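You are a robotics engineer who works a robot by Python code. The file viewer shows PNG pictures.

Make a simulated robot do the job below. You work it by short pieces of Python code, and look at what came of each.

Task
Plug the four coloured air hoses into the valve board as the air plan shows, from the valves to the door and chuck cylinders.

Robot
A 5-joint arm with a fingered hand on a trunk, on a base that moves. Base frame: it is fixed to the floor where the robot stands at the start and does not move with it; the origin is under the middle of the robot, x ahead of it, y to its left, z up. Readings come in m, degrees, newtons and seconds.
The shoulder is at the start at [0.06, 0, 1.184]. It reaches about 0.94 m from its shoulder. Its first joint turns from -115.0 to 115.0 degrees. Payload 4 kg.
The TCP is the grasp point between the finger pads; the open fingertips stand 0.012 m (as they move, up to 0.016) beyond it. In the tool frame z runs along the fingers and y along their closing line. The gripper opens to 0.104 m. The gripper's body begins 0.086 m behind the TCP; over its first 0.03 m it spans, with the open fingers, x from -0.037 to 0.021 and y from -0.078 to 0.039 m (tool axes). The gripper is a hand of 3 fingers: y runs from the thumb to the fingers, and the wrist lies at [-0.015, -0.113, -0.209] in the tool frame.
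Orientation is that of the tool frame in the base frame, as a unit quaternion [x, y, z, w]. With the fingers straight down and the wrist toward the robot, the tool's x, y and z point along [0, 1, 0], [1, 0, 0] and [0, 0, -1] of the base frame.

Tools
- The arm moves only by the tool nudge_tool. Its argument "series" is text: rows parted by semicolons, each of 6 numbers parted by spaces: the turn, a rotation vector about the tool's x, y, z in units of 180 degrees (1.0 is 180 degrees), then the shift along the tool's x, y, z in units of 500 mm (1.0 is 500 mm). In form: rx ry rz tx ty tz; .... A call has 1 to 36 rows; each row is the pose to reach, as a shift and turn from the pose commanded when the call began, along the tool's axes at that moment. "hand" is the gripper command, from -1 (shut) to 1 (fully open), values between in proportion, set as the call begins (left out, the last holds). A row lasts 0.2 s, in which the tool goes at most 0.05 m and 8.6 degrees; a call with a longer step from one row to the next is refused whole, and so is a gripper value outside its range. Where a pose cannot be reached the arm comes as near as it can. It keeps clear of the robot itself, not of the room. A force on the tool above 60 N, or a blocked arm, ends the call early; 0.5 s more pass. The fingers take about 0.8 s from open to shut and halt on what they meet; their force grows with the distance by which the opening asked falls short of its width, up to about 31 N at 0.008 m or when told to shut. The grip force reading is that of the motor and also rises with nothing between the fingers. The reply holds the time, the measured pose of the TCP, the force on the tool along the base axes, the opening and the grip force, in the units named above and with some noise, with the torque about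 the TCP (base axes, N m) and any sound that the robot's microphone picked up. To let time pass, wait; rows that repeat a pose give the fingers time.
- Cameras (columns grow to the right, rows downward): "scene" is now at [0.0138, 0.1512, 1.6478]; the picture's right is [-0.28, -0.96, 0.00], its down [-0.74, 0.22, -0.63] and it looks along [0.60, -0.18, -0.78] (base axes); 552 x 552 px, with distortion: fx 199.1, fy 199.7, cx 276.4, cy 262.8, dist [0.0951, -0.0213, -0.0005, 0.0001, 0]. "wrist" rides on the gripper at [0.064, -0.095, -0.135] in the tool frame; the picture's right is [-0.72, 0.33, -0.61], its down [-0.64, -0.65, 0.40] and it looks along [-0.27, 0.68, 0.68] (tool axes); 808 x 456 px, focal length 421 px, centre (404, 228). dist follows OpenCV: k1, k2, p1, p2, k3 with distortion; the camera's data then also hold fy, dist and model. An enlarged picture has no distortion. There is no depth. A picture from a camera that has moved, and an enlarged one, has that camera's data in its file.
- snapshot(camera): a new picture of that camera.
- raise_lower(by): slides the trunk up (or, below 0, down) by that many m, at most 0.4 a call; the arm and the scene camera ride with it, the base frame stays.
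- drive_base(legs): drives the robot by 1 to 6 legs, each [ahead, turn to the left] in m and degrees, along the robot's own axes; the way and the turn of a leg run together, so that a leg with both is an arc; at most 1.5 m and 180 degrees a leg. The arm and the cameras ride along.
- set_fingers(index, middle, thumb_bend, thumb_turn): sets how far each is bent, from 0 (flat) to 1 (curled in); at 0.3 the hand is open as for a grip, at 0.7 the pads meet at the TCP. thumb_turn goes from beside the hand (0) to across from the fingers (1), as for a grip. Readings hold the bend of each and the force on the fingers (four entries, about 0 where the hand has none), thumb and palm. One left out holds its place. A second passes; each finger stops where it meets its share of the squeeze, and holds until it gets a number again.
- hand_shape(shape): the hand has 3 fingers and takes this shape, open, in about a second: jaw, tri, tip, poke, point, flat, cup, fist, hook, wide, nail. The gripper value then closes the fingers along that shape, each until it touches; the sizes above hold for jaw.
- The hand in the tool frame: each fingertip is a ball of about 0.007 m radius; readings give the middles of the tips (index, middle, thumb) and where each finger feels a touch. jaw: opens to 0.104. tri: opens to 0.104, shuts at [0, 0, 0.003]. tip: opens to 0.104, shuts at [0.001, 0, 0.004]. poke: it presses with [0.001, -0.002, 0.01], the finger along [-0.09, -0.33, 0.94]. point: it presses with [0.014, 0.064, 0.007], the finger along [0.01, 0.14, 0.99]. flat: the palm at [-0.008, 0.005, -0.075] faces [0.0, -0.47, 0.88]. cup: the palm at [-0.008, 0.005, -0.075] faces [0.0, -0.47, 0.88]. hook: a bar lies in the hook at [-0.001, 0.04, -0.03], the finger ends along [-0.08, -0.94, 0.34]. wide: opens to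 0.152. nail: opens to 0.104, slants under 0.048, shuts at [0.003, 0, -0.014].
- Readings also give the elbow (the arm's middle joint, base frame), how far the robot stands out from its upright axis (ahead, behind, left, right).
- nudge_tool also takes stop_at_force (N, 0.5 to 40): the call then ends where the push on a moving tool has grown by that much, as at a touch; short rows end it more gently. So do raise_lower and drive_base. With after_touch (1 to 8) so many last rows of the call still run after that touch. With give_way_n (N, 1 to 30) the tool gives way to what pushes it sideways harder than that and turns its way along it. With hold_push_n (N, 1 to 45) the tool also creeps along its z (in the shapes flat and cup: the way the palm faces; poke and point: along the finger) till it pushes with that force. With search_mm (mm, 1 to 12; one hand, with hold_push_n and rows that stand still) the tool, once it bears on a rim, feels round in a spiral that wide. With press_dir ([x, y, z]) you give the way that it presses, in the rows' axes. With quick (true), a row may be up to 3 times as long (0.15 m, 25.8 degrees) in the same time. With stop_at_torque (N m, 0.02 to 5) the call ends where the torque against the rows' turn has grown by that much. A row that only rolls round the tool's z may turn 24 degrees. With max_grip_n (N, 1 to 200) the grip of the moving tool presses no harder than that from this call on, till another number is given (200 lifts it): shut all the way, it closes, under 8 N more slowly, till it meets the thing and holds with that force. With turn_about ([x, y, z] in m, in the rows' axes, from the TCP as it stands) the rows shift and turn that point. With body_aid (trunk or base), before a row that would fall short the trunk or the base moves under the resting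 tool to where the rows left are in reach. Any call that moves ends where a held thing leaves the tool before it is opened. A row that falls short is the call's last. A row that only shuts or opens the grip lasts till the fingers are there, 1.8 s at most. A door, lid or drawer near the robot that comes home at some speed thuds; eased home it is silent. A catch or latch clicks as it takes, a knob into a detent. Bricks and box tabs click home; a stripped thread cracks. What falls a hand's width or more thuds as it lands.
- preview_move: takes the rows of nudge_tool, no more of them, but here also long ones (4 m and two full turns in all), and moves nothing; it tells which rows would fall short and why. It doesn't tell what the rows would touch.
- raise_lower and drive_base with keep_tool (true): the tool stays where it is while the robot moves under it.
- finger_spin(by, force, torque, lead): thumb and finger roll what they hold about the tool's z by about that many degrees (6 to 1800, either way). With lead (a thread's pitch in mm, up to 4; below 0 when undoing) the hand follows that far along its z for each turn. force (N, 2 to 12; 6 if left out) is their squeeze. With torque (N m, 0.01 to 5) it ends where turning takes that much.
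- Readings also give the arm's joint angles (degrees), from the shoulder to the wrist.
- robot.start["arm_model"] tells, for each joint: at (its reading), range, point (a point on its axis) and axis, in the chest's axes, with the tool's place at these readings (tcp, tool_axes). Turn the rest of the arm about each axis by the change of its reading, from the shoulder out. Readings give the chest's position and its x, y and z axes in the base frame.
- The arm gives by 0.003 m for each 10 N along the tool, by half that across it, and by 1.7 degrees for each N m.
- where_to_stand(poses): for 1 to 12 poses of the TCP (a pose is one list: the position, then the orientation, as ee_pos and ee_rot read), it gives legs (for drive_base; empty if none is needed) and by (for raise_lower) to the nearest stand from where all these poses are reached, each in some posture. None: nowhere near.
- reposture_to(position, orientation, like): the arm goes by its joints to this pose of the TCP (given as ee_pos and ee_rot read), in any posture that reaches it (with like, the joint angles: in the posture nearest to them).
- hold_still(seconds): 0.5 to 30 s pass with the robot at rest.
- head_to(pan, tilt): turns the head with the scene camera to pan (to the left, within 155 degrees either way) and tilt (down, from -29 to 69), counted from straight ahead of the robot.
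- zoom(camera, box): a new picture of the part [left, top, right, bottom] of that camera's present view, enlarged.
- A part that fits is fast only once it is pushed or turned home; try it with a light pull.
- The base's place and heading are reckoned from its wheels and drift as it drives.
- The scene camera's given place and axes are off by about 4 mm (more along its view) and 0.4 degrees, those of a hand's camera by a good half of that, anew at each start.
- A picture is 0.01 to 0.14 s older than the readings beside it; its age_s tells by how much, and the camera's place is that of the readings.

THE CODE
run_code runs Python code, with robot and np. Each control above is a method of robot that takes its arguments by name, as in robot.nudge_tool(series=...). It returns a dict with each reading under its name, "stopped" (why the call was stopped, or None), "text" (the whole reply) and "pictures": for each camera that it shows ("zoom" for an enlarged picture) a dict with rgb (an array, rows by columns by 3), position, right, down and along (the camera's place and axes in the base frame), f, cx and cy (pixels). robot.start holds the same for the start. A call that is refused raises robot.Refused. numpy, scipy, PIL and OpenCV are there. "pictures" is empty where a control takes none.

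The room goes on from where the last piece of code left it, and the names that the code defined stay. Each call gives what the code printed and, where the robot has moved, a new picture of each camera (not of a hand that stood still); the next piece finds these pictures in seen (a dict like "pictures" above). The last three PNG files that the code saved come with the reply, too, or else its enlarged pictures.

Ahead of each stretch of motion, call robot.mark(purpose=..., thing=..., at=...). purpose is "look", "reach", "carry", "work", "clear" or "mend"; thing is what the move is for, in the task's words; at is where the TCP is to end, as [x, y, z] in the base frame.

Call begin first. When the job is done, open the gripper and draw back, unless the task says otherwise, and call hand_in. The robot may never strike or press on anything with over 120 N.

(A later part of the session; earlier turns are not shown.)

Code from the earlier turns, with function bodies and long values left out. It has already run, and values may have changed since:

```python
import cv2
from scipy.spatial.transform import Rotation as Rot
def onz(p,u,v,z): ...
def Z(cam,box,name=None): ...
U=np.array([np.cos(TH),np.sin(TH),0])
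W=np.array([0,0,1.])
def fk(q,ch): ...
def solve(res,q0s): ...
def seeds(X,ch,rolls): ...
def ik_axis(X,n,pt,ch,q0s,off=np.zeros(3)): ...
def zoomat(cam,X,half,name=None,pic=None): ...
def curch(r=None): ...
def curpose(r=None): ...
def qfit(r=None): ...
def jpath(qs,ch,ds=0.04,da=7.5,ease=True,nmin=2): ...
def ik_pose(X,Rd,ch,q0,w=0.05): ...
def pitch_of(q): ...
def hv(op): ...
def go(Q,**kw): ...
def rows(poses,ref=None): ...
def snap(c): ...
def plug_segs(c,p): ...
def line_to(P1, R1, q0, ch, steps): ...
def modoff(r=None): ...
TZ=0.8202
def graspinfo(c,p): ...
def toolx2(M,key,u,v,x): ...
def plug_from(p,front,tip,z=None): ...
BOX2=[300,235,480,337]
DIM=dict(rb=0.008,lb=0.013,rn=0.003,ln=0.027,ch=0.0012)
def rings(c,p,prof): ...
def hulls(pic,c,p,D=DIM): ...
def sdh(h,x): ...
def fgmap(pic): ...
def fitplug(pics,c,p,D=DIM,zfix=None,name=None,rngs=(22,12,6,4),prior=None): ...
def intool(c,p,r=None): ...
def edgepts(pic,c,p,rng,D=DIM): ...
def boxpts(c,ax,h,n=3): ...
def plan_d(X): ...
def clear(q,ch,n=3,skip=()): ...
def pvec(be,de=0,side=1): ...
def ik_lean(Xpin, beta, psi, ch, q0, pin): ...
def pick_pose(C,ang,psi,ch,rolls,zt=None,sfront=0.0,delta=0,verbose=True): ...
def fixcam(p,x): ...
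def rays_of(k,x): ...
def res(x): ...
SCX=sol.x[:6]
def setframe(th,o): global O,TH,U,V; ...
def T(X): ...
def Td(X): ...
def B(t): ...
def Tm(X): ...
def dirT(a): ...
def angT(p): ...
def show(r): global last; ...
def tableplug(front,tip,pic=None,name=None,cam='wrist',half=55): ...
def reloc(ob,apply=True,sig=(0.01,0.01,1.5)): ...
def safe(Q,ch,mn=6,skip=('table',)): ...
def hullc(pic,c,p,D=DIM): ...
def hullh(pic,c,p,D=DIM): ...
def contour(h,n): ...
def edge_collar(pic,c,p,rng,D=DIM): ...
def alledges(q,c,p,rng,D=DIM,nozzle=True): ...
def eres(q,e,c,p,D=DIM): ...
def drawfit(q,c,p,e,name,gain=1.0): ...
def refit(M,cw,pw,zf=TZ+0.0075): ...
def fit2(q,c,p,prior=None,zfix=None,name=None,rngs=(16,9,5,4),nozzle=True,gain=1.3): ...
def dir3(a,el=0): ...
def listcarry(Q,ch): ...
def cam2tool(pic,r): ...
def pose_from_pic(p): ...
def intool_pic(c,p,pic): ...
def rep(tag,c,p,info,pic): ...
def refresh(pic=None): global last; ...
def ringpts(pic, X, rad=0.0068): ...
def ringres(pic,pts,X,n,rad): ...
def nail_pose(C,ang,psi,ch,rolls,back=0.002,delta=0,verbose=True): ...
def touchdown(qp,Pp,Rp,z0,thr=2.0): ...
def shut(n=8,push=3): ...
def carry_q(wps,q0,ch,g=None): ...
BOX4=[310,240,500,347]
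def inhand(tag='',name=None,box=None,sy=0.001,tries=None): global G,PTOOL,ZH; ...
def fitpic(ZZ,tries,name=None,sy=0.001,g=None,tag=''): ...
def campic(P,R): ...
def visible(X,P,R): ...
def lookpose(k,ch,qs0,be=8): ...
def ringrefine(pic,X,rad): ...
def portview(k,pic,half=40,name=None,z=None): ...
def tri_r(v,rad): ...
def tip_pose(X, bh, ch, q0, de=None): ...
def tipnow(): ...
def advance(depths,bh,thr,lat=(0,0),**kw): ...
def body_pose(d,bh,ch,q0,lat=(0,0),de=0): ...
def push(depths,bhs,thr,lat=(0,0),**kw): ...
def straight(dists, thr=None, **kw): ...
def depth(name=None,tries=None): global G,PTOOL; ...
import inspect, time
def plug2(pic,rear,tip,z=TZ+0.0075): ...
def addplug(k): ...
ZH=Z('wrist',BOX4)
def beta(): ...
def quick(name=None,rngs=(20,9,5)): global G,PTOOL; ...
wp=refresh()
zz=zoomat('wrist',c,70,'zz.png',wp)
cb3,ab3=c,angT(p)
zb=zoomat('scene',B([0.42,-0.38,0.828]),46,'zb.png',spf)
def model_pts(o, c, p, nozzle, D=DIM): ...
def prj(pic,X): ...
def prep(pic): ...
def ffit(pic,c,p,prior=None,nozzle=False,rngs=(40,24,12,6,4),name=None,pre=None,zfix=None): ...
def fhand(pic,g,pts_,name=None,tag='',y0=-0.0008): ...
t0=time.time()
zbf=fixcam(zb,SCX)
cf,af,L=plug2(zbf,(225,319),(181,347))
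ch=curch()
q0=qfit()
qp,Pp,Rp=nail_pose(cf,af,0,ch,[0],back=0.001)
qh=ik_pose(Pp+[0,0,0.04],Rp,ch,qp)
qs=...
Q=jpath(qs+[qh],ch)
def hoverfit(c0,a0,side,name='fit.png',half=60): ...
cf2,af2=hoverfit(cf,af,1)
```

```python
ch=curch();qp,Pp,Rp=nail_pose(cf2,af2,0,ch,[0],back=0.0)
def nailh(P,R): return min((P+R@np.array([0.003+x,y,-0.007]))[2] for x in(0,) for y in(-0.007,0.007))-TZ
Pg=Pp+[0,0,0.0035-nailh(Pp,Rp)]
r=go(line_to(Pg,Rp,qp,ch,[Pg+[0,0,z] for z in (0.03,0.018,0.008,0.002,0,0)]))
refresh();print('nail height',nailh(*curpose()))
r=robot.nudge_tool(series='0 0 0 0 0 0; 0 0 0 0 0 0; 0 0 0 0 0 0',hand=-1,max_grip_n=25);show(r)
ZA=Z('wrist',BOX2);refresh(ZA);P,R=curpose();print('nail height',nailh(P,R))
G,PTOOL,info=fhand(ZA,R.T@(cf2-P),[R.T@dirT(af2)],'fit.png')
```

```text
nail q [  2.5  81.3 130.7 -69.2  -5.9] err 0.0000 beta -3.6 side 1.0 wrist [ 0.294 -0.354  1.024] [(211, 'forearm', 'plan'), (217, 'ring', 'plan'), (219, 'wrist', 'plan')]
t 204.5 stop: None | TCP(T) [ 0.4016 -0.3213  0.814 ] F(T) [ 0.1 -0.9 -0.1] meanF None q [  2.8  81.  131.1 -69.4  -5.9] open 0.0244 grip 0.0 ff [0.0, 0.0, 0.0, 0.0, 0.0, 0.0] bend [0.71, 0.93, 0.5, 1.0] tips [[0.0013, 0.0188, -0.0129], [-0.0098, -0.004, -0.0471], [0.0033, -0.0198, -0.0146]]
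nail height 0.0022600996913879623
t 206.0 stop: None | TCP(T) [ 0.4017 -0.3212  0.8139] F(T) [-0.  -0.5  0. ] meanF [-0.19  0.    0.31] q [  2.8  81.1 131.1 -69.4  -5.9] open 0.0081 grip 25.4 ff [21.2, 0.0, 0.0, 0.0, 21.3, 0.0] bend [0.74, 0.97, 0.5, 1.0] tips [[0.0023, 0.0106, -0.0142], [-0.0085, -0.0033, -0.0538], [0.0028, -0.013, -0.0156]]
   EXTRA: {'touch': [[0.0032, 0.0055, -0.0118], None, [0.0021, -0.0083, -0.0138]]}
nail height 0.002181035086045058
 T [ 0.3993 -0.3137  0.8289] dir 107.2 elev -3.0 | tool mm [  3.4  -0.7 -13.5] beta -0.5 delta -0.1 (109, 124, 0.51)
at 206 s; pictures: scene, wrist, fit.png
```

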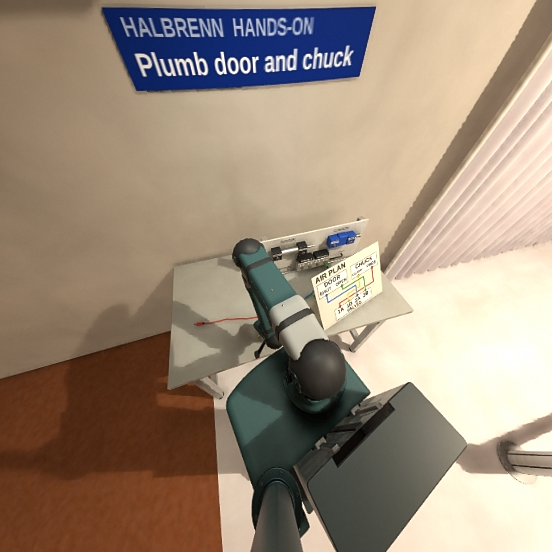

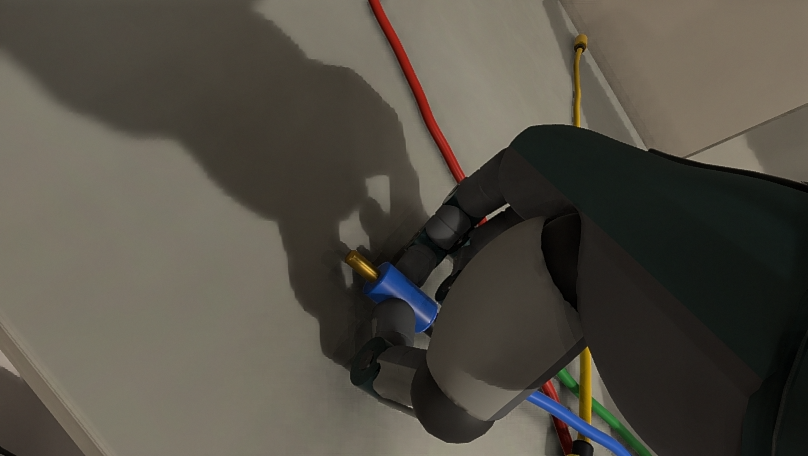

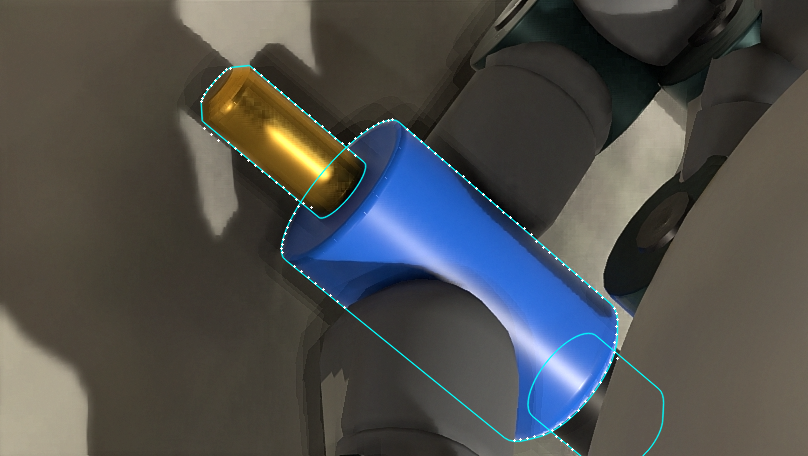

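```python
def chain(pts,ds=0.005):
    pts=np.array(pts,float);L=np.r_[0,np.cumsum(np.linalg.norm(np.diff(pts,axis=0),axis=1))];s=np.linspace(0,L[-1],int(L[-1]/ds)+1)
    return np.c_[np.interp(s,L,pts[:,0]),np.interp(s,L,pts[:,1])],L[-1]
def drag(C,path,seg=4):
    C=C[::seg].copy() if (len(C)-1)%seg==0 else np.vstack([C[::seg],C[-1:]]);l=np.linalg.norm(np.diff(C,axis=0),axis=1);Pth,_=chain(np.vstack([C[:1],path]),0.002)
    for x in Pth:
        C[0]=x
        for i in range(1,len(C)):
            d=C[i]-C[i-1];n=np.linalg.norm(d);C[i]=C[i-1]+d/n*l[i-1]
    return C
Cb,Lb=chain([(0.40,-0.315),(0.408,-0.346),(0.424,-0.384),(0.445,-0.426),(0.464,-0.468),(0.481,-0.511),(0.501,-0.538),(0.514,-0.583),(0.539,-0.645),(0.566,-0.68),(0.6,-0.732),(0.624,-0.777)]);print(Lb)
for path in ([(0.57,0.0)],[(0.6,-0.25),(0.64,0.0)],[(0.66,-0.25),(0.72,-0.03)],[(0.40,-0.1),(0.40,0.04)],[(0.36,-0.25),(0.34,-0.05)]):
    C=drag(Cb,np.array(path));d=C[-1]-C[-3];print(path,'end',C[-1].round(3),'dir %.0f'%np.degrees(np.arctan2(d[1],d[0])),C[-12::3].round(3).tolist())
```

```text
0.5171646384235028
[(0.57, 0.0)] end [ 0.47  -0.479] dir -68 [[0.438, -0.269], [0.431, -0.329], [0.439, -0.389], [0.457, -0.446]]
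[(0.6, -0.25), (0.64, 0.0)] end [ 0.465 -0.457] dir -77 [[0.531, -0.269], [0.486, -0.31], [0.459, -0.363], [0.457, -0.423]]
[(0.66, -0.25), (0.72, -0.03)] end [ 0.462 -0.437] dir -85 [[0.567, -0.272], [0.515, -0.301], [0.474, -0.344], [0.459, -0.402]]
[(0.4, -0.1), (0.4, 0.04)] end [ 0.464 -0.467] dir -67 [[0.405, -0.261], [0.414, -0.32], [0.43, -0.378], [0.451, -0.435]]
[(0.36, -0.25), (0.34, -0.05)] end [ 0.495 -0.538] dir -66 [[0.407, -0.341], [0.431, -0.396], [0.456, -0.451], [0.481, -0.506]]
at 206 s; pictures: none, as the robot has not moved
```

```python
def look(tag='',name=None,extra=()):
    global G,PTOOL,ZL
    ZL=Z('wrist',BOX4 if PTOOL[0]<0 else BOX2);refresh(ZL)
    g,pt,info=fhand(ZL,G,[PTOOL]+[pvec(b,d,np.sign(PTOOL[0])) for b,d in extra],name,tag)
    if info[0]>=45: G,PTOOL=g,pt
    return info
ch=curch();q0=qfit();P,R=curpose();c0=T(P+R@G);pt=pvec(0,0,1)
qs=carry_q([(c0[0],c0[1],c0[2]+0.012,107,0,pt),(c0[0]+0.012,c0[1],0.866,107,3,pt)],q0,ch)
Q1=jpath(qs,ch,ds=0.012,da=5)
qs=carry_q([(0.48,-0.325,0.895,106,8,pt),(0.60,-0.33,0.905,104,10,pt)],qs[-1],ch)
Q2=jpath(qs,ch,ds=0.03,da=6)
if safe(np.r_[Q1,Q2],ch):
    r=go(Q1);info=look('lifted','fit.png')
    if info[0]>60 and G[2]<-0.0085 and r['grasp_force']>2:
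        r=go(Q2);look('swung','fit2.png')
```

```text
IK miss (0.6, -0.33, 0.905, 104, 10, array([1., 0., 0.])) 0.0616936535601411
rows 27 least clearance (24, 'forearm', 'board') at row 26
t 210.5 stop: None | TCP(T) [ 0.4015 -0.3231  0.8611] F(T) [-0.5  0.2 -0.1] meanF None q [ 3.3 76.4 90.2 47.1 -6. ] open 0.0075 grip 25.2 ff [21.4, 0.1, 0.0, 0.0, 21.0, 0.0] bend [0.74, 1.0, 0.5, 1.0] tips [[0.0023, 0.0106, -0.0142], [-0.0091, -0.003, -0.058], [0.0028, -0.013, -0.0156]]
   EXTRA: {'touch': [[0.0024, 0.0055, -0.0128], None, [0.0013, -0.0077, -0.0128]]}
lifted T [ 0.411  -0.3164  0.8664] dir 111.0 elev 2.7 | tool mm [  3.4  -0.5 -12.8] beta 4.1 delta -0.7 (107, 125, 0.5)
t 213.2 stop: None | TCP(T) [ 0.5888 -0.3348  0.9015] F(T) [ 0.4 -0.1  0. ] meanF None q [  9.  103.   17.2  95.7 -11.9] open 0.0075 grip 25.1 ff [22.1, 0.0, 0.0, 0.0, 21.3, 0.0] bend [0.75, 1.0, 0.5, 1.0] tips [[0.0023, 0.0106, -0.0142], [-0.0081, -0.0021, -0.0589], [0.0028, -0.013, -0.0156]]
   EXTRA: {'touch': [[0.0027, 0.0063, -0.0124], None, [0.0017, -0.0084, -0.0138]]}
swung T [ 0.5996 -0.3273  0.9062] dir 110.5 elev 6.9 | tool mm [  3.3  -0.6 -13. ] beta 4.4 delta -1.4 (99, 118, 0.66)
at 213 s; pictures: scene, wrist, fit.png, fit2.png
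```

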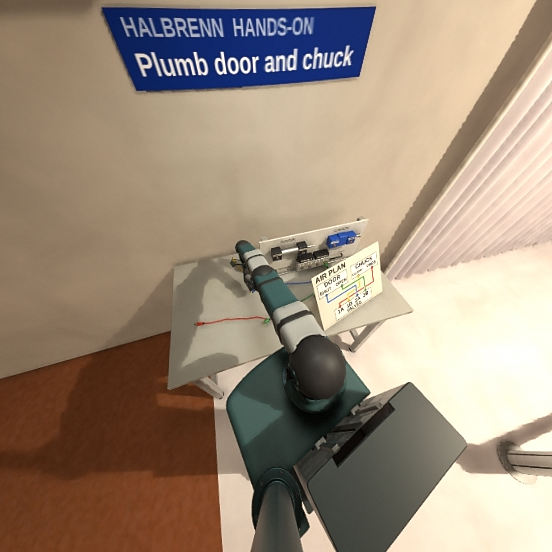

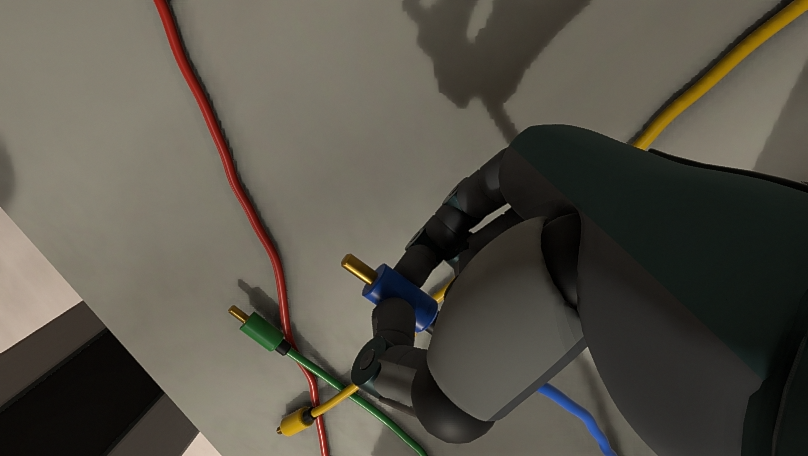

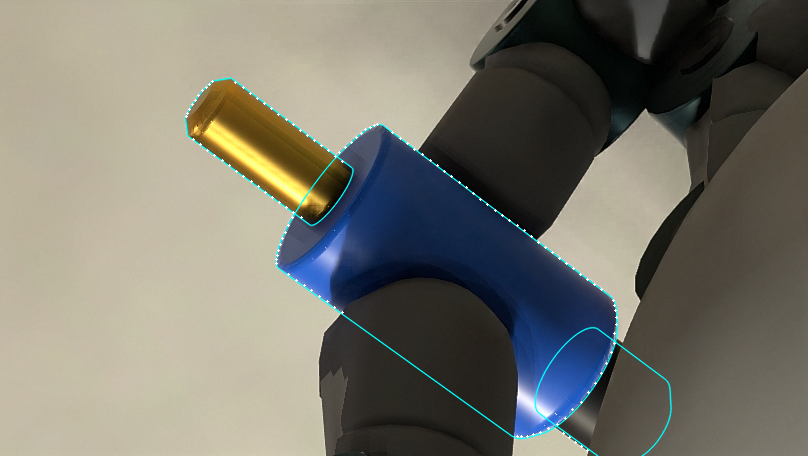

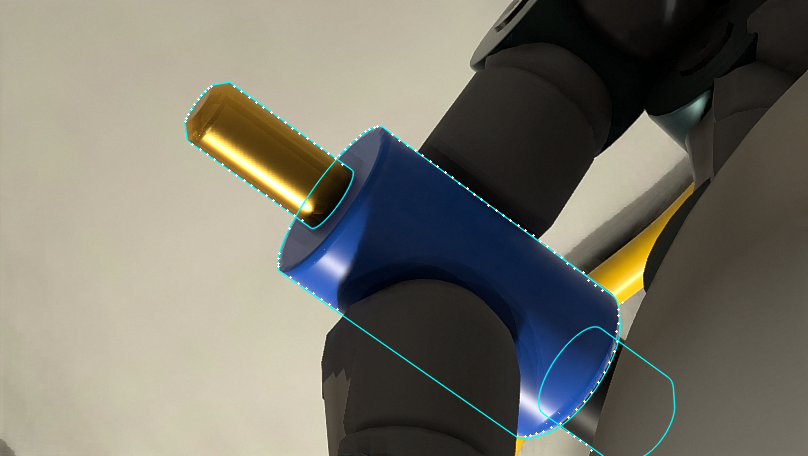

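```python
sp=snap('scene');spf=fixcam(sp,SCX)
zb=zoomat('scene',B([0.57,-0.55,0.828]),46,'zb.png',spf)
ch=curch();q0=qfit()
def qa_(u,v,z,pitch,roll,q0,g=None):
    g=G if g is None else g
    def res(q):
        p,Rr,_=fk(q,ch);return np.r_[(p+Rr@g-B([u,v,z]))*10,(pitch_of(q)-pitch)*0.02,(q[4]-roll)*0.02]
    q,e=solve(res,[np.array(q0,float)])
    if e>1e-3: print('IK miss',e)
    return q
q1=qa_(0.605,-0.22,0.895,90,-10,q0);q2=qa_(0.62,-0.10,0.87,60,5,q1);q3=qa_(0.625,-0.05,0.845,52,18,q2)
Q=jpath([q0,q1,q2,q3],ch,ds=0.03,da=7);listcarry(Q,ch)
```

```text
[  8. 101.  20.  93. -12.] plug [ 0.603 -0.324  0.907] dir 111 el 6 tip u 0.593 [(32, 'forearm', 'board'), (40, 'wrist', 'board')]
[  8.  97.  26.  89. -12.] plug [ 0.608 -0.317  0.909] dir 112 el 6 tip u 0.597 [(39, 'forearm', 'board'), (48, 'wrist', 'board')]
[  7.  92.  35.  82. -12.] plug [ 0.612 -0.306  0.912] dir 113 el 5 tip u 0.601 [(52, 'forearm', 'board'), (57, 'fingers', 'table')]
[  5.  87.  44.  74. -11.] plug [ 0.614 -0.295  0.915] dir 115 el 4 tip u 0.602 [(63, 'fingers', 'table'), (66, 'forearm', 'board')]
[  4.  82.  52.  66. -11.] plug [ 0.613 -0.282  0.917] dir 116 el 3 tip u 0.601 [(67, 'fingers', 'table'), (83, 'forearm', 'board')]
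[  2.  78.  60.  58. -11.] plug [ 0.611 -0.268  0.917] dir 118 el 1 tip u 0.598 [(69, 'fingers', 'table'), (95, 'palm', 'table')]
[  1.  74.  67.  49. -11.] plug [ 0.608 -0.253  0.914] dir 119 el 0 tip u 0.595 [(69, 'fingers', 'table'), (98, 'palm', 'table')]
[ -1.  72.  73.  40. -10.] plug [ 0.606 -0.237  0.907] dir 121 el -1 tip u 0.592 [(64, 'fingers', 'table'), (97, 'palm', 'table')]
[ -3.  72.  77.  32. -10.] plug [ 0.605 -0.22   0.895] dir 122 el -3 tip u 0.590 [(55, 'fingers', 'table'), (90, 'palm', 'table')]
[-5. 72. 80. 23. -9.] plug [ 0.606 -0.201  0.882] dir 122 el -4 tip u 0.591 [(44, 'fingers', 'table'), (82, 'palm', 'table')]
[-7. 72. 82. 15. -7.] plug [ 0.608 -0.18   0.873] dir 122 el -5 tip u 0.593 [(38, 'fingers', 'table'), (78, 'palm', 'table')]
[-9. 72. 84.  6. -3.] plug [ 0.611 -0.155  0.867] dir 120 el -5 tip u 0.597 [(36, 'fingers', 'table'), (78, 'palm', 'table')]
[-11.  72.  86.  -2.   0.] plug [ 0.615 -0.128  0.866] dir 118 el -4 tip u 0.602 [(38, 'fingers', 'table'), (82, 'palm', 'table')]
[-13.  72.  87.  -9.   5.] plug [ 0.62  -0.101  0.87 ] dir 116 el -2 tip u 0.608 [(42, 'fingers', 'table'), (89, 'palm', 'table')]
[-15.  75.  85. -14.  10.] plug [ 0.623 -0.076  0.864] dir 113 el 1 tip u 0.613 [(37, 'fingers', 'table'), (84, 'palm', 'table')]
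[-16.  78.  83. -17.  15.] plug [ 0.624 -0.059  0.852] dir 110 el 5 tip u 0.615 [(25, 'fingers', 'table'), (71, 'palm', 'table')]
[-16.  79.  81. -18.  18.] plug [ 0.625 -0.05   0.845] dir 109 el 7 tip u 0.616 [(19, 'fingers', 'table'), (64, 'palm', 'table')]
at 213 s; pictures: zb.png
```

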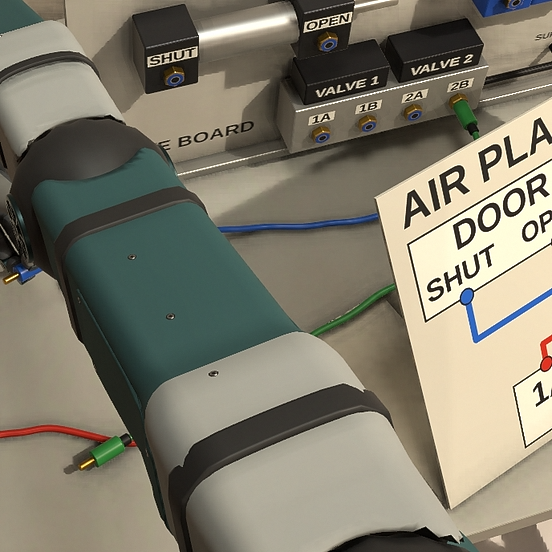

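```python
qe,Pe,Re=nail_pose(B([0.615,0.0,0.828]),118,0,ch,[15],back=0)
q3=ik_pose(Pe+[0,0,0.012],Re,ch,qe)
q1=qa_(0.607,-0.22,0.895,92,-10,q0);q2=qa_(0.614,-0.09,0.875,62,0,q1)
Q=jpath([q0,q1,q2,q3],ch,ds=0.03,da=7);listcarry(Q[-4:],ch)
if safe(Q,ch,15):
    r=go(Q);look('pulled')
    sp=snap('scene');spf=fixcam(sp,SCX);zb=zoomat('scene',B([0.55,-0.48,0.828]),46,'zb.png',spf)
```

```text
nail q [-21.   84.   71.8 -13.2  10.4] err 0.0000 beta 6.3 side 1.0 wrist [ 0.534 -0.087  1.02 ] [(314, 'forearm', 'board'), (323, 'wrist', 'board'), (336, 'block', 'board')]
[-17.  74.  83. -10.   4.] plug [ 0.614 -0.052  0.87 ] dir 121 el -2 tip u 0.600 [(42, 'fingers', 'table'), (90, 'palm', 'table')]
[-19.  78.  79. -12.   7.] plug [ 0.615 -0.027  0.856] dir 120 el -0 tip u 0.601 [(30, 'fingers', 'table'), (78, 'palm', 'table')]
[-20.  80.  76. -13.   9.] plug [ 0.615 -0.009  0.845] dir 120 el 1 tip u 0.601 [(19, 'fingers', 'table'), (66, 'palm', 'table')]
[-21.  82.  74. -13.  10.] plug [0.615 0.001 0.839] dir 119 el 2 tip u 0.601 [(13, 'fingers', 'table'), (60, 'palm', 'table')]
rows 18 least clearance (32, 'forearm', 'board') at row 0
t 218.0 stop: None | TCP(T) [ 0.613  -0.0037  0.8219] F(T) [ 0.1 -0.3 -1.1] meanF None q [-21.   82.   74.6 -13.9   9.6] open 0.0074 grip 24.9 ff [21.5, 0.1, 0.0, 0.0, 21.1, 0.1] bend [0.75, 1.0, 0.5, 1.0] tips [[0.0023, 0.0106, -0.0142], [-0.0081, -0.0021, -0.0589], [0.0028, -0.013, -0.0156]]
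   EXTRA: {'touch': [[0.0022, 0.0053, -0.0119], None, [0.0019, -0.0082, -0.0138]]}
pulled T [ 0.6109 -0.0007  0.8356] dir 119.8 elev 1.2 | tool mm [  3.1  -0.6 -13. ] beta 4.5 delta -1.2 (109, 125, 0.43)
at 218 s; pictures: scene, wrist, zb.png
```

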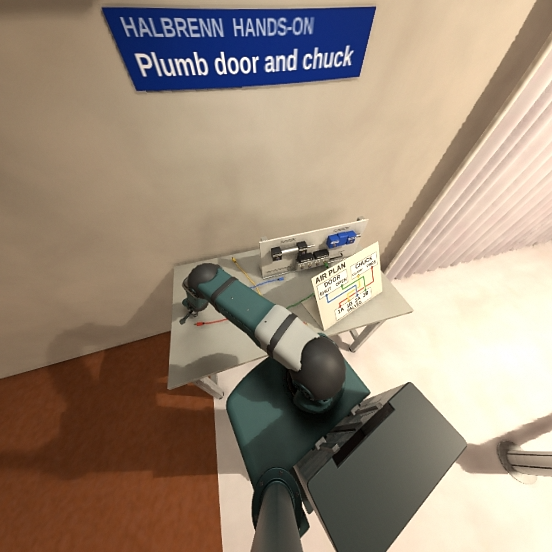

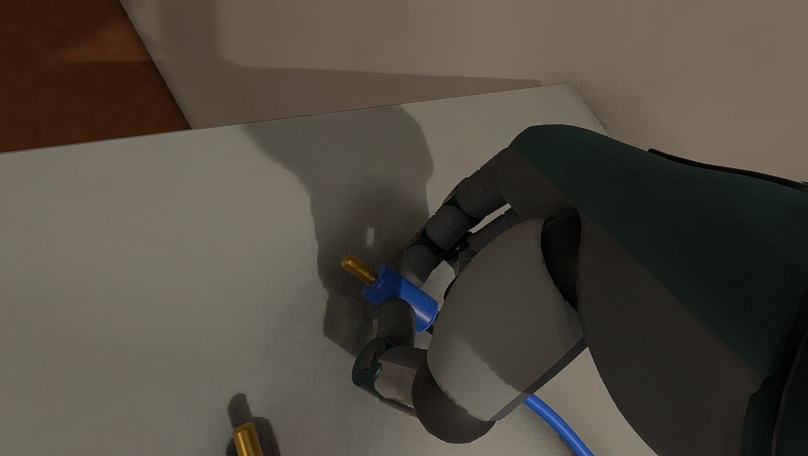

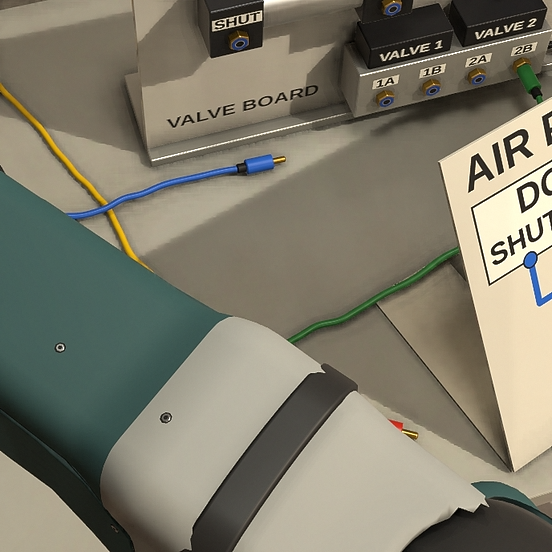

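```python
zbf=fixcam(zb,SCX)
cb,ab,L=plug2(zbf,(245,167),(286,159));print(T(cb),ab,L)
print([tuple(T(onz(zbf,*p,TZ+0.004))[:2].round(3).tolist()) for p in [(236,169),(200,176),(160,188),(110,207),(70,215)]])
for de in (0,-6): qp,Pp,Rp=nail_pose(cb,ab,0,ch,[-25],back=0.0,delta=de)
```

```text
[ 0.6759 -0.5025  0.8277] -93.1964125892424 0.04150984872207503
[(0.679, -0.48), (0.681, -0.444), (0.679, -0.403), (0.671, -0.352), (0.673, -0.313)]
nail q [ 27.2  78.7  87.6 -23.8 -11. ] err 0.0000 beta 6.7 side -1.0 wrist [ 0.564 -0.491  1.024] [(-6, 'fingers', 'foot'), (-2, 'fingers', 'board'), (5, 'palm', 'board')]
nail q [ 26.8  78.7  87.9 -25.1 -18.2] err 0.0000 beta 11.2 side -1.0 wrist [ 0.563 -0.488  1.023] [(-6, 'fingers', 'foot'), (-2, 'fingers', 'board'), (6, 'palm', 'board')]
at 218 s; pictures: none, as the robot has not moved
```

```python
ch=curch();q0=qfit()
q1=qa_(0.56,-0.018,0.885,58,12,q0);q2=qa_(0.46,-0.07,0.92,58,15,q1);q3=qa_(0.40,-0.085,0.92,58,16,q2);q4=qa_(0.365,-0.065,0.92,58,22,q3)
Q=jpath([q0,q1,q2,q3,q4],ch,ds=0.03,da=7);listcarry(Q[::2],ch)
if safe(Q,ch,15):
    r=go(Q);look('swung')
    sp=snap('scene');spf=fixcam(sp,SCX);zb=zoomat('scene',B([0.55,-0.40,0.828]),46,'zb.png',spf)
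```

```text
[-21.  80.  77. -13.  10.] plug [ 0.605 -0.002  0.845] dir 120 el 1 tip u 0.591 [(19, 'fingers', 'table'), (67, 'palm', 'table')]
[-22.  72.  88. -13.  12.] plug [ 0.571 -0.013  0.88 ] dir 119 el 2 tip u 0.558 [(53, 'fingers', 'table'), (99, 'palm', 'table')]
[-23.  65. 100. -16.  13.] plug [ 0.524 -0.037  0.901] dir 119 el 2 tip u 0.510 [(73, 'fingers', 'table'), (118, 'palm', 'table')]
[-25.  59. 114. -25.  15.] plug [ 0.475 -0.063  0.919] dir 119 el 3 tip u 0.462 [(92, 'fingers', 'table'), (137, 'palm', 'table')]
[-27.  58. 123. -33.  15.] plug [ 0.421 -0.084  0.919] dir 121 el 4 tip u 0.407 [(92, 'fingers', 'table'), (137, 'palm', 'table')]
[-32.  58. 127. -37.  20.] plug [ 0.374 -0.072  0.92 ] dir 122 el 6 tip u 0.360 [(93, 'fingers', 'table'), (136, 'palm', 'table')]
rows 12 least clearance (319, 'forearm', 'board') at row 0
t 220.7 stop: None | TCP(T) [ 0.3666 -0.0676  0.9075] F(T) [-0.4  0.1 -0.4] meanF None q [-33.4  57.8 127.5 -37.1  21.8] open 0.0074 grip 25.2 ff [21.5, 0.1, 0.1, 0.1, 21.1, 0.0] bend [0.75, 1.0, 0.5, 1.0] tips [[0.0023, 0.0106, -0.0142], [-0.0081, -0.0021, -0.0589], [0.002, -0.0124, -0.0164]]
   EXTRA: {'touch': [[0.0025, 0.0057, -0.0124], None, [0.0023, -0.0085, -0.013]]}
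swung T [ 0.3653 -0.0651  0.9207] dir 121.8 elev 6.4 | tool mm [  3.   -0.3 -12.7] beta 5.1 delta -1.3 (104, 123, 0.53)
at 221 s; pictures: scene, wrist, zb.png
```

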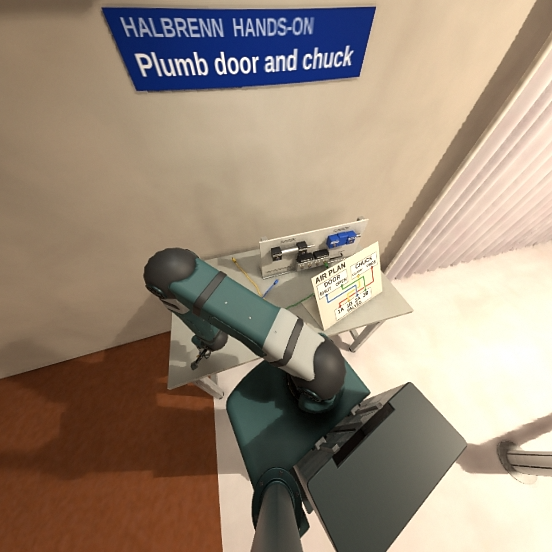

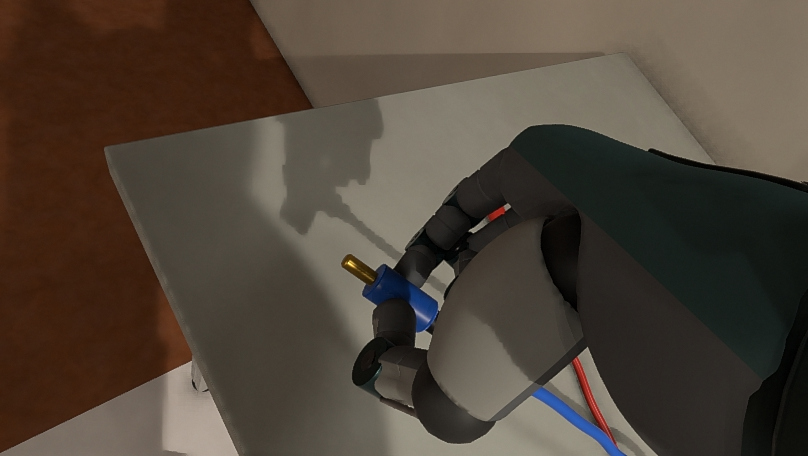

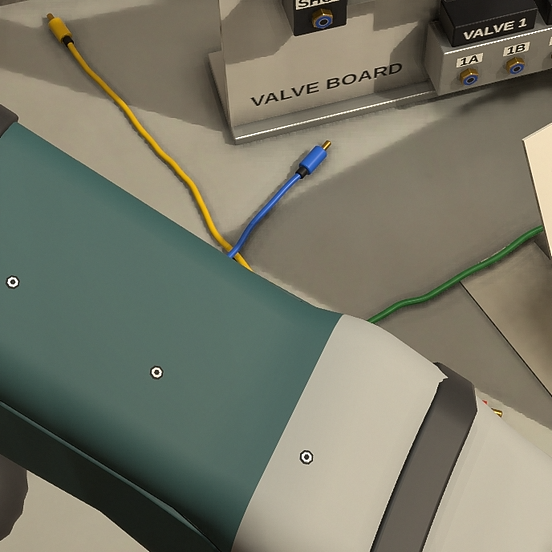

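```python
zbf=fixcam(zb,SCX)
cb,ab,L=plug2(zbf,(305,171),(329,142));print(T(cb),ab,L)
print([tuple(T(onz(zbf,*p,TZ+0.004))[:2].round(3).tolist()) for p in [(299,178),(270,203),(245,230),(232,255)]])
for u,v,a in ((0.645,-0.46,-85),(0.635,-0.45,-85),(0.635,-0.45,-70),(0.635,-0.45,-55)): nail_pose(B([u,v,0.828]),a,0,ch,[-25],back=0.0)
```

```text
[ 0.663  -0.4685  0.8277] -50.967444585705266 0.04123325363605451
[(0.651, -0.451), (0.631, -0.417), (0.609, -0.387), (0.587, -0.369)]
nail q [ 23.2  76.9  95.7 -30.7 -16.3] err 0.0000 beta 10.0 side -1.0 wrist [ 0.532 -0.453  1.023] [(20, 'fingers', 'foot'), (30, 'fingers', 'board'), (36, 'palm', 'board')]
nail q [ 22.3  76.5  97.8 -32.3 -15.2] err 0.0000 beta 9.3 side -1.0 wrist [ 0.522 -0.446  1.023] [(27, 'fingers', 'foot'), (40, 'fingers', 'board'), (46, 'palm', 'board')]
nail q [ 21.2  77.3  99.  -38.4 -33.2] err 0.0000 beta 21.5 side -1.0 wrist [ 0.51  -0.437  1.016] [(31, 'fingers', 'foot'), (45, 'fingers', 'board'), (50, 'palm', 'board')]
nail q [ 20.   80.9 100.8 -53.2 -53.2] err 0.0000 beta 38.8 side -1.0 wrist [ 0.481 -0.426  0.991] [(39, 'fingers', 'foot'), (57, 'fingers', 'board'), (64, 'palm', 'board')]
at 221 s; pictures: none, as the robot has not moved
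```

```python
MO={'2B':B([0.6719,-0.7747,0.8858]),'2A':B([0.6716,-0.7264,0.8859]),'1B':B([0.6716,-0.6784,0.8859]),'1A':B([0.6716,-0.6306,0.886])}
def insclear(k,be,ch,side=-1,g=None,seed=-120,ds=(-0.006,0.0137),n=2):
    g=np.array([0.003,-0.0006,-0.013]) if g is None else g;out=[]
    for d in ds:
        X=MO[k]+(d-0.0275)*U;q,e=ik_axis(X,U,pvec(be,0,side),ch,seeds(X,ch,[seed]),off=g);out.append((q.round(0).tolist(),round(e,4),clear(q,ch,n)))
    return out
for be in (8,12,16,20,25):
    print(be,insclear('2A',be,ch,g=np.array([0.003,-0.0006,-0.013])-0.003*-pvec(be,0,-1)))
```

```text
8 [([45.0, 78.0, 64.0, 31.0, -124.0], np.float64(0.0), [(21, 'fingers', 'plug2B'), (24, 'palm', 'manifold')]), ([44.0, 81.0, 58.0, 34.0, -123.0], np.float64(0.0), [(4, 'palm', 'manifold'), (8, 'block', 'rod')])]
12 [([45.0, 76.0, 69.0, 24.0, -127.0], np.float64(0.0), [(22, 'fingers', 'plug2B'), (24, 'cam', 'plan')]), ([44.0, 78.0, 63.0, 27.0, -126.0], np.float64(0.0), [(8, 'palm', 'manifold'), (10, 'fingers', 'manifold')])]
16 [([45.0, 75.0, 74.0, 17.0, -130.0], np.float64(0.0), [(21, 'cam', 'plan'), (23, 'fingers', 'plug2B')]), ([44.0, 77.0, 68.0, 21.0, -129.0], np.float64(0.0), [(12, 'fingers', 'manifold'), (13, 'palm', 'manifold')])]
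20 [([45.0, 74.0, 77.0, 11.0, -133.0], np.float64(0.0), [(18, 'cam', 'plan'), (24, 'fingers', 'plug2B')]), ([44.0, 76.0, 72.0, 14.0, -132.0], np.float64(0.0), [(14, 'fingers', 'manifold'), (17, 'palm', 'manifold')])]
25 [([45.0, 73.0, 82.0, 3.0, -137.0], np.float64(0.0), [(15, 'cam', 'plan'), (20, 'forearm', 'plan')]), ([44.0, 75.0, 77.0, 6.0, -136.0], np.float64(0.0), [(16, 'fingers', 'manifold'), (22, 'palm', 'manifold')])]
at 221 s; pictures: none, as the robot has not moved
```

```python
ch=curch();q0=qfit()
qe,Pe,Re=nail_pose(B([0.435,0.02,0.828]),130,0,ch,[20],back=0)
q3=ik_pose(Pe+[0,0,0.006],Re,ch,qe)
q1=qa_(0.348,-0.04,0.912,56,26,q0);q2=qa_(0.39,0.002,0.875,54,26,q1)
Q=jpath([q0,q1,q2,q3],ch,ds=0.025,da=7);listcarry(Q[::2],ch)
if safe(Q,ch,15):
    r=go(Q);look('down')
    sp=snap('scene');spf=fixcam(sp,SCX);zb=zoomat('scene',B([0.55,-0.40,0.828]),46,'zb.png',spf)
```

```text
nail q [-34.5  77.   98.1 -32.8  12.2] err 0.0000 beta 7.4 side 1.0 wrist [ 0.376 -0.085  1.019] [(418, 'forearm', 'board'), (426, 'wrist', 'board'), (429, 'forearm', 'plan')]
[-35.  58. 127. -38.  23.] plug [ 0.359 -0.058  0.919] dir 122 el 7 tip u 0.345 [(92, 'fingers', 'table'), (135, 'palm', 'table')]
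[-37.  63. 123. -39.  26.] plug [ 0.356 -0.031  0.9  ] dir 122 el 9 tip u 0.341 [(73, 'fingers', 'table'), (115, 'palm', 'table')]
[-37.  67. 114. -37.  26.] plug [ 0.385 -0.002  0.879] dir 122 el 10 tip u 0.371 [(52, 'fingers', 'table'), (94, 'palm', 'table')]
[-35.  73. 104. -34.  20.] plug [0.416 0.017 0.85 ] dir 126 el 7 tip u 0.400 [(24, 'fingers', 'table'), (69, 'palm', 'table')]
[-35.  76.  99. -33.  12.] plug [0.435 0.021 0.832] dir 131 el 2 tip u 0.417 [(7, 'fingers', 'table'), (54, 'palm', 'table')]
rows 9 least clearance (400, 'wrist', 'plan') at row 0
t 223.0 stop: None | TCP(T) [0.4389 0.0188 0.8199] F(T) [0.4 0.2 0.2] meanF None q [-34.4  76.   99.  -32.8  11.9] open 0.0074 grip 25.2 ff [21.4, 0.0, 0.0, 0.0, 21.1, 0.1] bend [0.75, 1.0, 0.5, 1.0] tips [[0.0023, 0.0106, -0.0142], [-0.0081, -0.0021, -0.0589], [0.0029, -0.014, -0.0157]]
   EXTRA: {'touch': [[0.0013, 0.006, -0.0121], None, [0.0018, -0.0082, -0.0129]]}
down T [0.4362 0.0204 0.8332] dir 131.5 elev 2.6 | tool mm [  3.2  -0.6 -13. ] beta 4.6 delta -1.5 (109, 124, 0.53)
at 223 s; pictures: scene, wrist, zb.png
```

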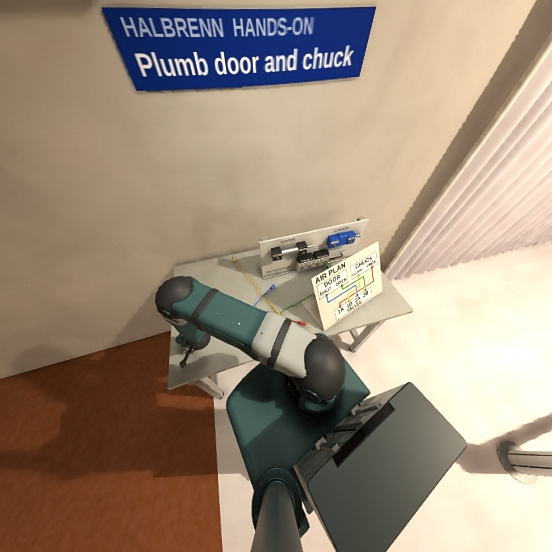

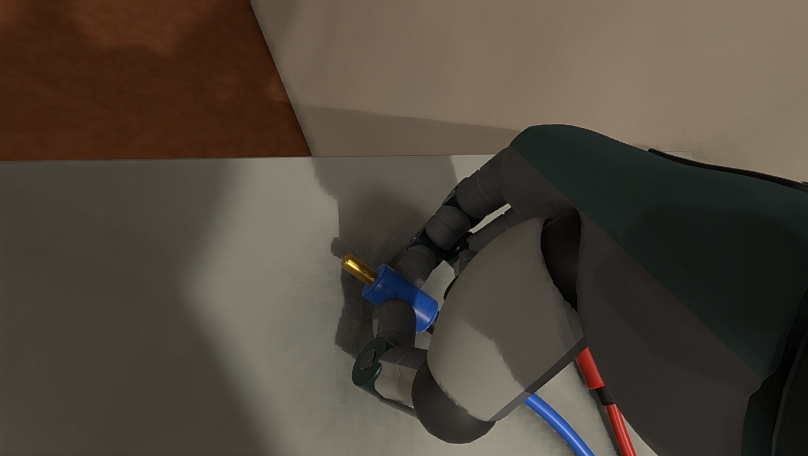

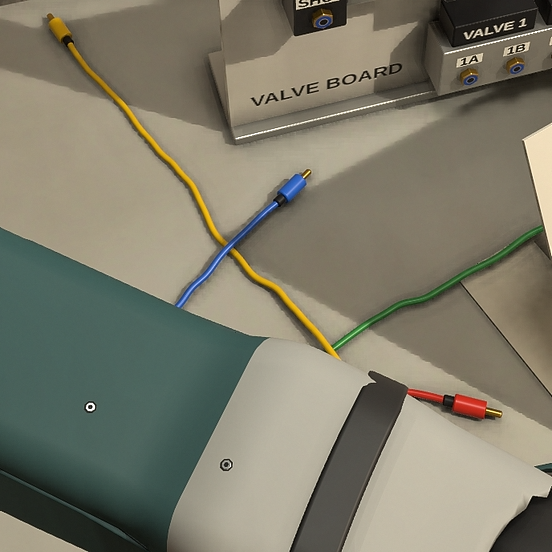

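```python
zbf=fixcam(zb,SCX)
cb,ab,L=plug2(zbf,(283,198),(310,171));print(T(cb),ab,L)
cr,ar,L=plug2(zbf,(455,403),(502,414));print('red',T(cr),ar,L)
for de in (0,6,12,-6,-12): print(de,end=' ');nail_pose(cb,ab,0,ch,[-45],back=0.0,delta=de)
for be in (25,30,36):
    print(be,insclear('2A',be,ch,g=np.array([0.003,-0.0006,-0.013])+0.003*pvec(be,0,-1)))
```

```text
[ 0.6378 -0.4396  0.8277] -56.29960545135393 0.03975051879676812
red [ 0.3892 -0.5238  0.8277] -120.47582196571818 0.039582260180921085
0 nail q [ 19.   80.  100.2 -49.5 -49.7] err 0.0000 beta 35.3 side -1.0 wrist [ 0.49  -0.42   0.997] [(36, 'fingers', 'foot'), (52, 'fingers', 'board'), (59, 'palm', 'board')]
6 nail q [ 19.5  78.4  99.5 -43.1 -41.6] err 0.0000 beta 28.1 side -1.0 wrist [ 0.503 -0.424  1.008] [(32, 'fingers', 'foot'), (48, 'fingers', 'board'), (52, 'palm', 'board')]
12 nail q [ 20.   77.5  98.7 -38.4 -33.9] err 0.0000 beta 22.0 side -1.0 wrist [ 0.512 -0.428  1.015] [(29, 'fingers', 'foot'), (43, 'fingers', 'board'), (48, 'palm', 'board')]
-6 nail q [ 18.5  82.8 100.4 -58.6 -58.6] err 0.0000 beta 44.6 side -1.0 wrist [ 0.472 -0.416  0.979] [(38, 'fingers', 'foot'), (57, 'fingers', 'board'), (65, 'palm', 'foot')]
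-12 nail q [ 17.9  88.3  98.7 -72.  -69.5] err 0.0000 beta 58.1 side -1.0 wrist [ 0.448 -0.411  0.946] [(42, 'fingers', 'foot'), (61, 'fingers', 'board'), (72, 'palm', 'foot')]
25 [([45.0, 73.0, 81.0, 3.0, -137.0], np.float64(0.0), [(15, 'cam', 'plan'), (20, 'forearm', 'plan')]), ([44.0, 75.0, 77.0, 6.0, -136.0], np.float64(0.0), [(16, 'fingers', 'manifold'), (22, 'palm', 'manifold')])]
30 [([45.0, 73.0, 85.0, -5.0, -142.0], np.float64(0.0), [(6, 'forearm', 'plan'), (13, 'cam', 'plan')]), ([44.0, 74.0, 80.0, -2.0, -141.0], np.float64(0.0), [(18, 'fingers', 'manifold'), (22, 'forearm', 'plan')])]
36 [([45.0, 73.0, 88.0, -14.0, -148.0], np.float64(0.0), [(-12, 'forearm', 'plan'), (1, 'wrist', 'plan')]), ([44.0, 74.0, 84.0, -11.0, -147.0], np.float64(0.0), [(5, 'forearm', 'plan'), (18, 'wrist', 'plan')])]
at 223 s; pictures: none, as the robot has not moved
```

```python
ch=curch();refresh();P,R=curpose();q0=qfit()
qp,Pp,Rp=nail_pose(cb,ab,0,ch,[-35],back=0.001,delta=13)
qh=ik_pose(Pp+[0,0,0.04],Rp,ch,qp)
qu=ik_pose(P+[0,0,0.03],R,ch,q0)
G=np.array([0.003,-0.0006,-0.013]);qm=qa_(0.53,-0.2,0.905,54,-10,qu)
Q=jpath([q0,qu,qm,qh],ch)
if safe(Q,ch,15):
    robot.mark(purpose='clear',thing='blue hose free end',at=(P+[0,0,0.03]).tolist())
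    r=robot.nudge_tool(series=rows([(P-[0,0,0.002],R)]*2),hand=hv(0.026));show(r)
    robot.mark(purpose='reach',thing='blue hose plug',at=Pp.tolist())
    r=go(Q)
    cb2,ab2=hoverfit(cb,ab,-1)
```

```text
nail q [ 20.   77.3  98.7 -37.9 -32.5] err 0.0000 beta 21.0 side -1.0 wrist [ 0.513 -0.428  1.016] [(30, 'fingers', 'foot'), (43, 'fingers', 'board'), (48, 'palm', 'board')]
rows 16 least clearance (43, 'fingers', 'board') at row 15
t 223.8 stop: None | TCP(T) [0.438  0.0211 0.817 ] F(T) [ 0.2 -0.6 -0.4] meanF None q [-34.4  76.4  98.7 -32.9  12. ] open 0.0245 grip 0.1 ff [0.0, 0.0, 0.0, 0.0, 0.0, 0.1] bend [0.72, 0.99, 0.5, 1.0] tips [[0.0016, 0.0189, -0.0139], [-0.009, -0.0027, -0.0556], [0.0022, -0.0206, -0.0148]]
t 227.4 stop: None | TCP(T) [ 0.6431 -0.4455  0.8527] F(T) [ 0.3 -0.  -0.3] meanF None q [ 20.   71.1 103.5 -36.  -32.5] open 0.0265 grip 0.0 ff [0.0, 0.1, 0.0, 0.1, 0.1, 0.0] bend [0.71, 0.93, 0.5, 1.0] tips [[0.0028, 0.0204, -0.0128], [-0.009, -0.0039, -0.0464], [0.0022, -0.0206, -0.0148]]
plug [ 0.6424 -0.4417  0.8278] dir -55.7 (98, 140, 0.57)
at 227 s; pictures: scene, wrist, fit.png
```

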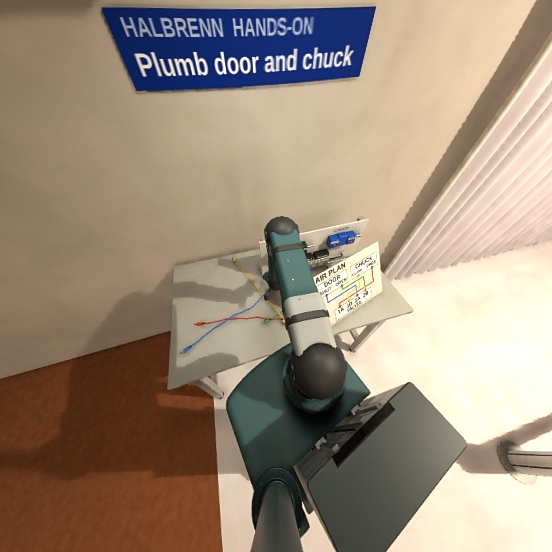

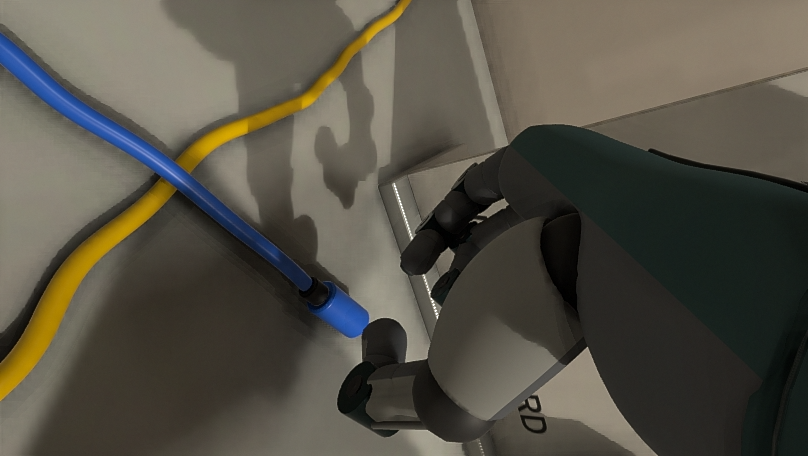

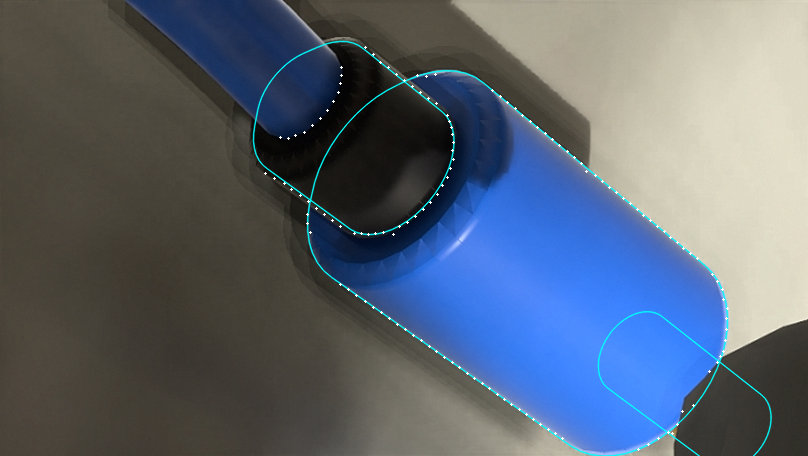

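```python
PIN2=np.array([0.0025,-0.0008,-0.0123])
def grip_pose(c,ang,delta,back,seed,psi=0):
    ch=curch();qp,Pp,Rp=nail_pose(c,ang,psi,ch,[seed],back=back,delta=delta)
    X=c-back*dirT(ang);X[2]=TZ+0.0075+0.0008;Pg=X-Rp@PIN2;qp=ik_pose(Pg,Rp,ch,qp);return qp,Pg,fk(qp,ch)[1]
def grab(c,ang,delta,back,seed,psi=0,n=25):
    global G,PTOOL
    qp,Pg,Rp=grip_pose(c,ang,delta,back,seed,psi);ch=curch();refresh();h=curpose()[0][2]-Pg[2]
    r=go(line_to(Pg,Rp,qp,ch,[Pg+[0,0,z] for z in (0.75*h,0.45*h,0.2*h,0.002,0,0)]))
    refresh();P,R=curpose();e=Td(P+R@PIN2-(c-back*dirT(ang)));print('pinch - plug axis (mm)',(e*1000).round(1))
    if r['stopped'] or np.linalg.norm(e)>0.004 or r['ft_force'][2]>4: print('not closing');return None
    r=robot.nudge_tool(series='0 0 0 0 0 0; 0 0 0 0 0 0',hand=-1,max_grip_n=n);show(r)
    refresh();P,R=curpose();G=R.T@(c-P);PTOOL=R.T@dirT(ang);b=beta()
    return look('gripped','fit.png',extra=[(b,0),(b,delta/2)])
info=grab(cb2,ab2,13,0.003,-35)
```

```text
nail q [ 19.9  77.5  98.2 -37.7 -33.3] err 0.0000 beta 21.6 side -1.0 wrist [ 0.516 -0.429  1.016] [(27, 'fingers', 'foot'), (40, 'fingers', 'board'), (44, 'palm', 'board')]
t 228.8 stop: None | TCP(T) [ 0.6426 -0.4476  0.8185] F(T) [ 0.1 -0.3  0.1] meanF None q [ 20.1  77.   99.  -38.2 -33.4] open 0.0265 grip 0.0 ff [0.0, 0.0, 0.0, 0.0, 0.1, 0.0] bend [0.71, 0.93, 0.5, 1.0] tips [[0.0028, 0.0204, -0.0128], [-0.009, -0.0039, -0.0464], [0.0022, -0.0206, -0.0148]]
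pinch - plug axis (mm) [-2.1 -2.2  1.7]
t 230.5 stop: None | TCP(T) [ 0.6425 -0.4473  0.8184] F(T) [-1.   0.1 -0.1] meanF [-0.04  0.06  0.05] q [ 20.1  77.   99.  -38.2 -33.4] open 0.0076 grip 25.1 ff [20.4, 0.0, 0.0, 0.0, 20.6, 0.0] bend [0.74, 0.98, 0.5, 1.0] tips [[0.0033, 0.0115, -0.0137], [-0.0082, -0.0044, -0.054], [0.0034, -0.0132, -0.0156]]
   EXTRA: {'touch': [[0.001, 0.0056, -0.0098], None, [0.0022, -0.0081, -0.0131]]}
gripped T [ 0.6391 -0.4428  0.8295] dir -68.2 elev 1.4 | tool mm [  1.   -0.8 -11.7] beta 20.3 delta 0.5 (103, 114, 0.66)
at 231 s; pictures: scene, wrist, fit.png
```

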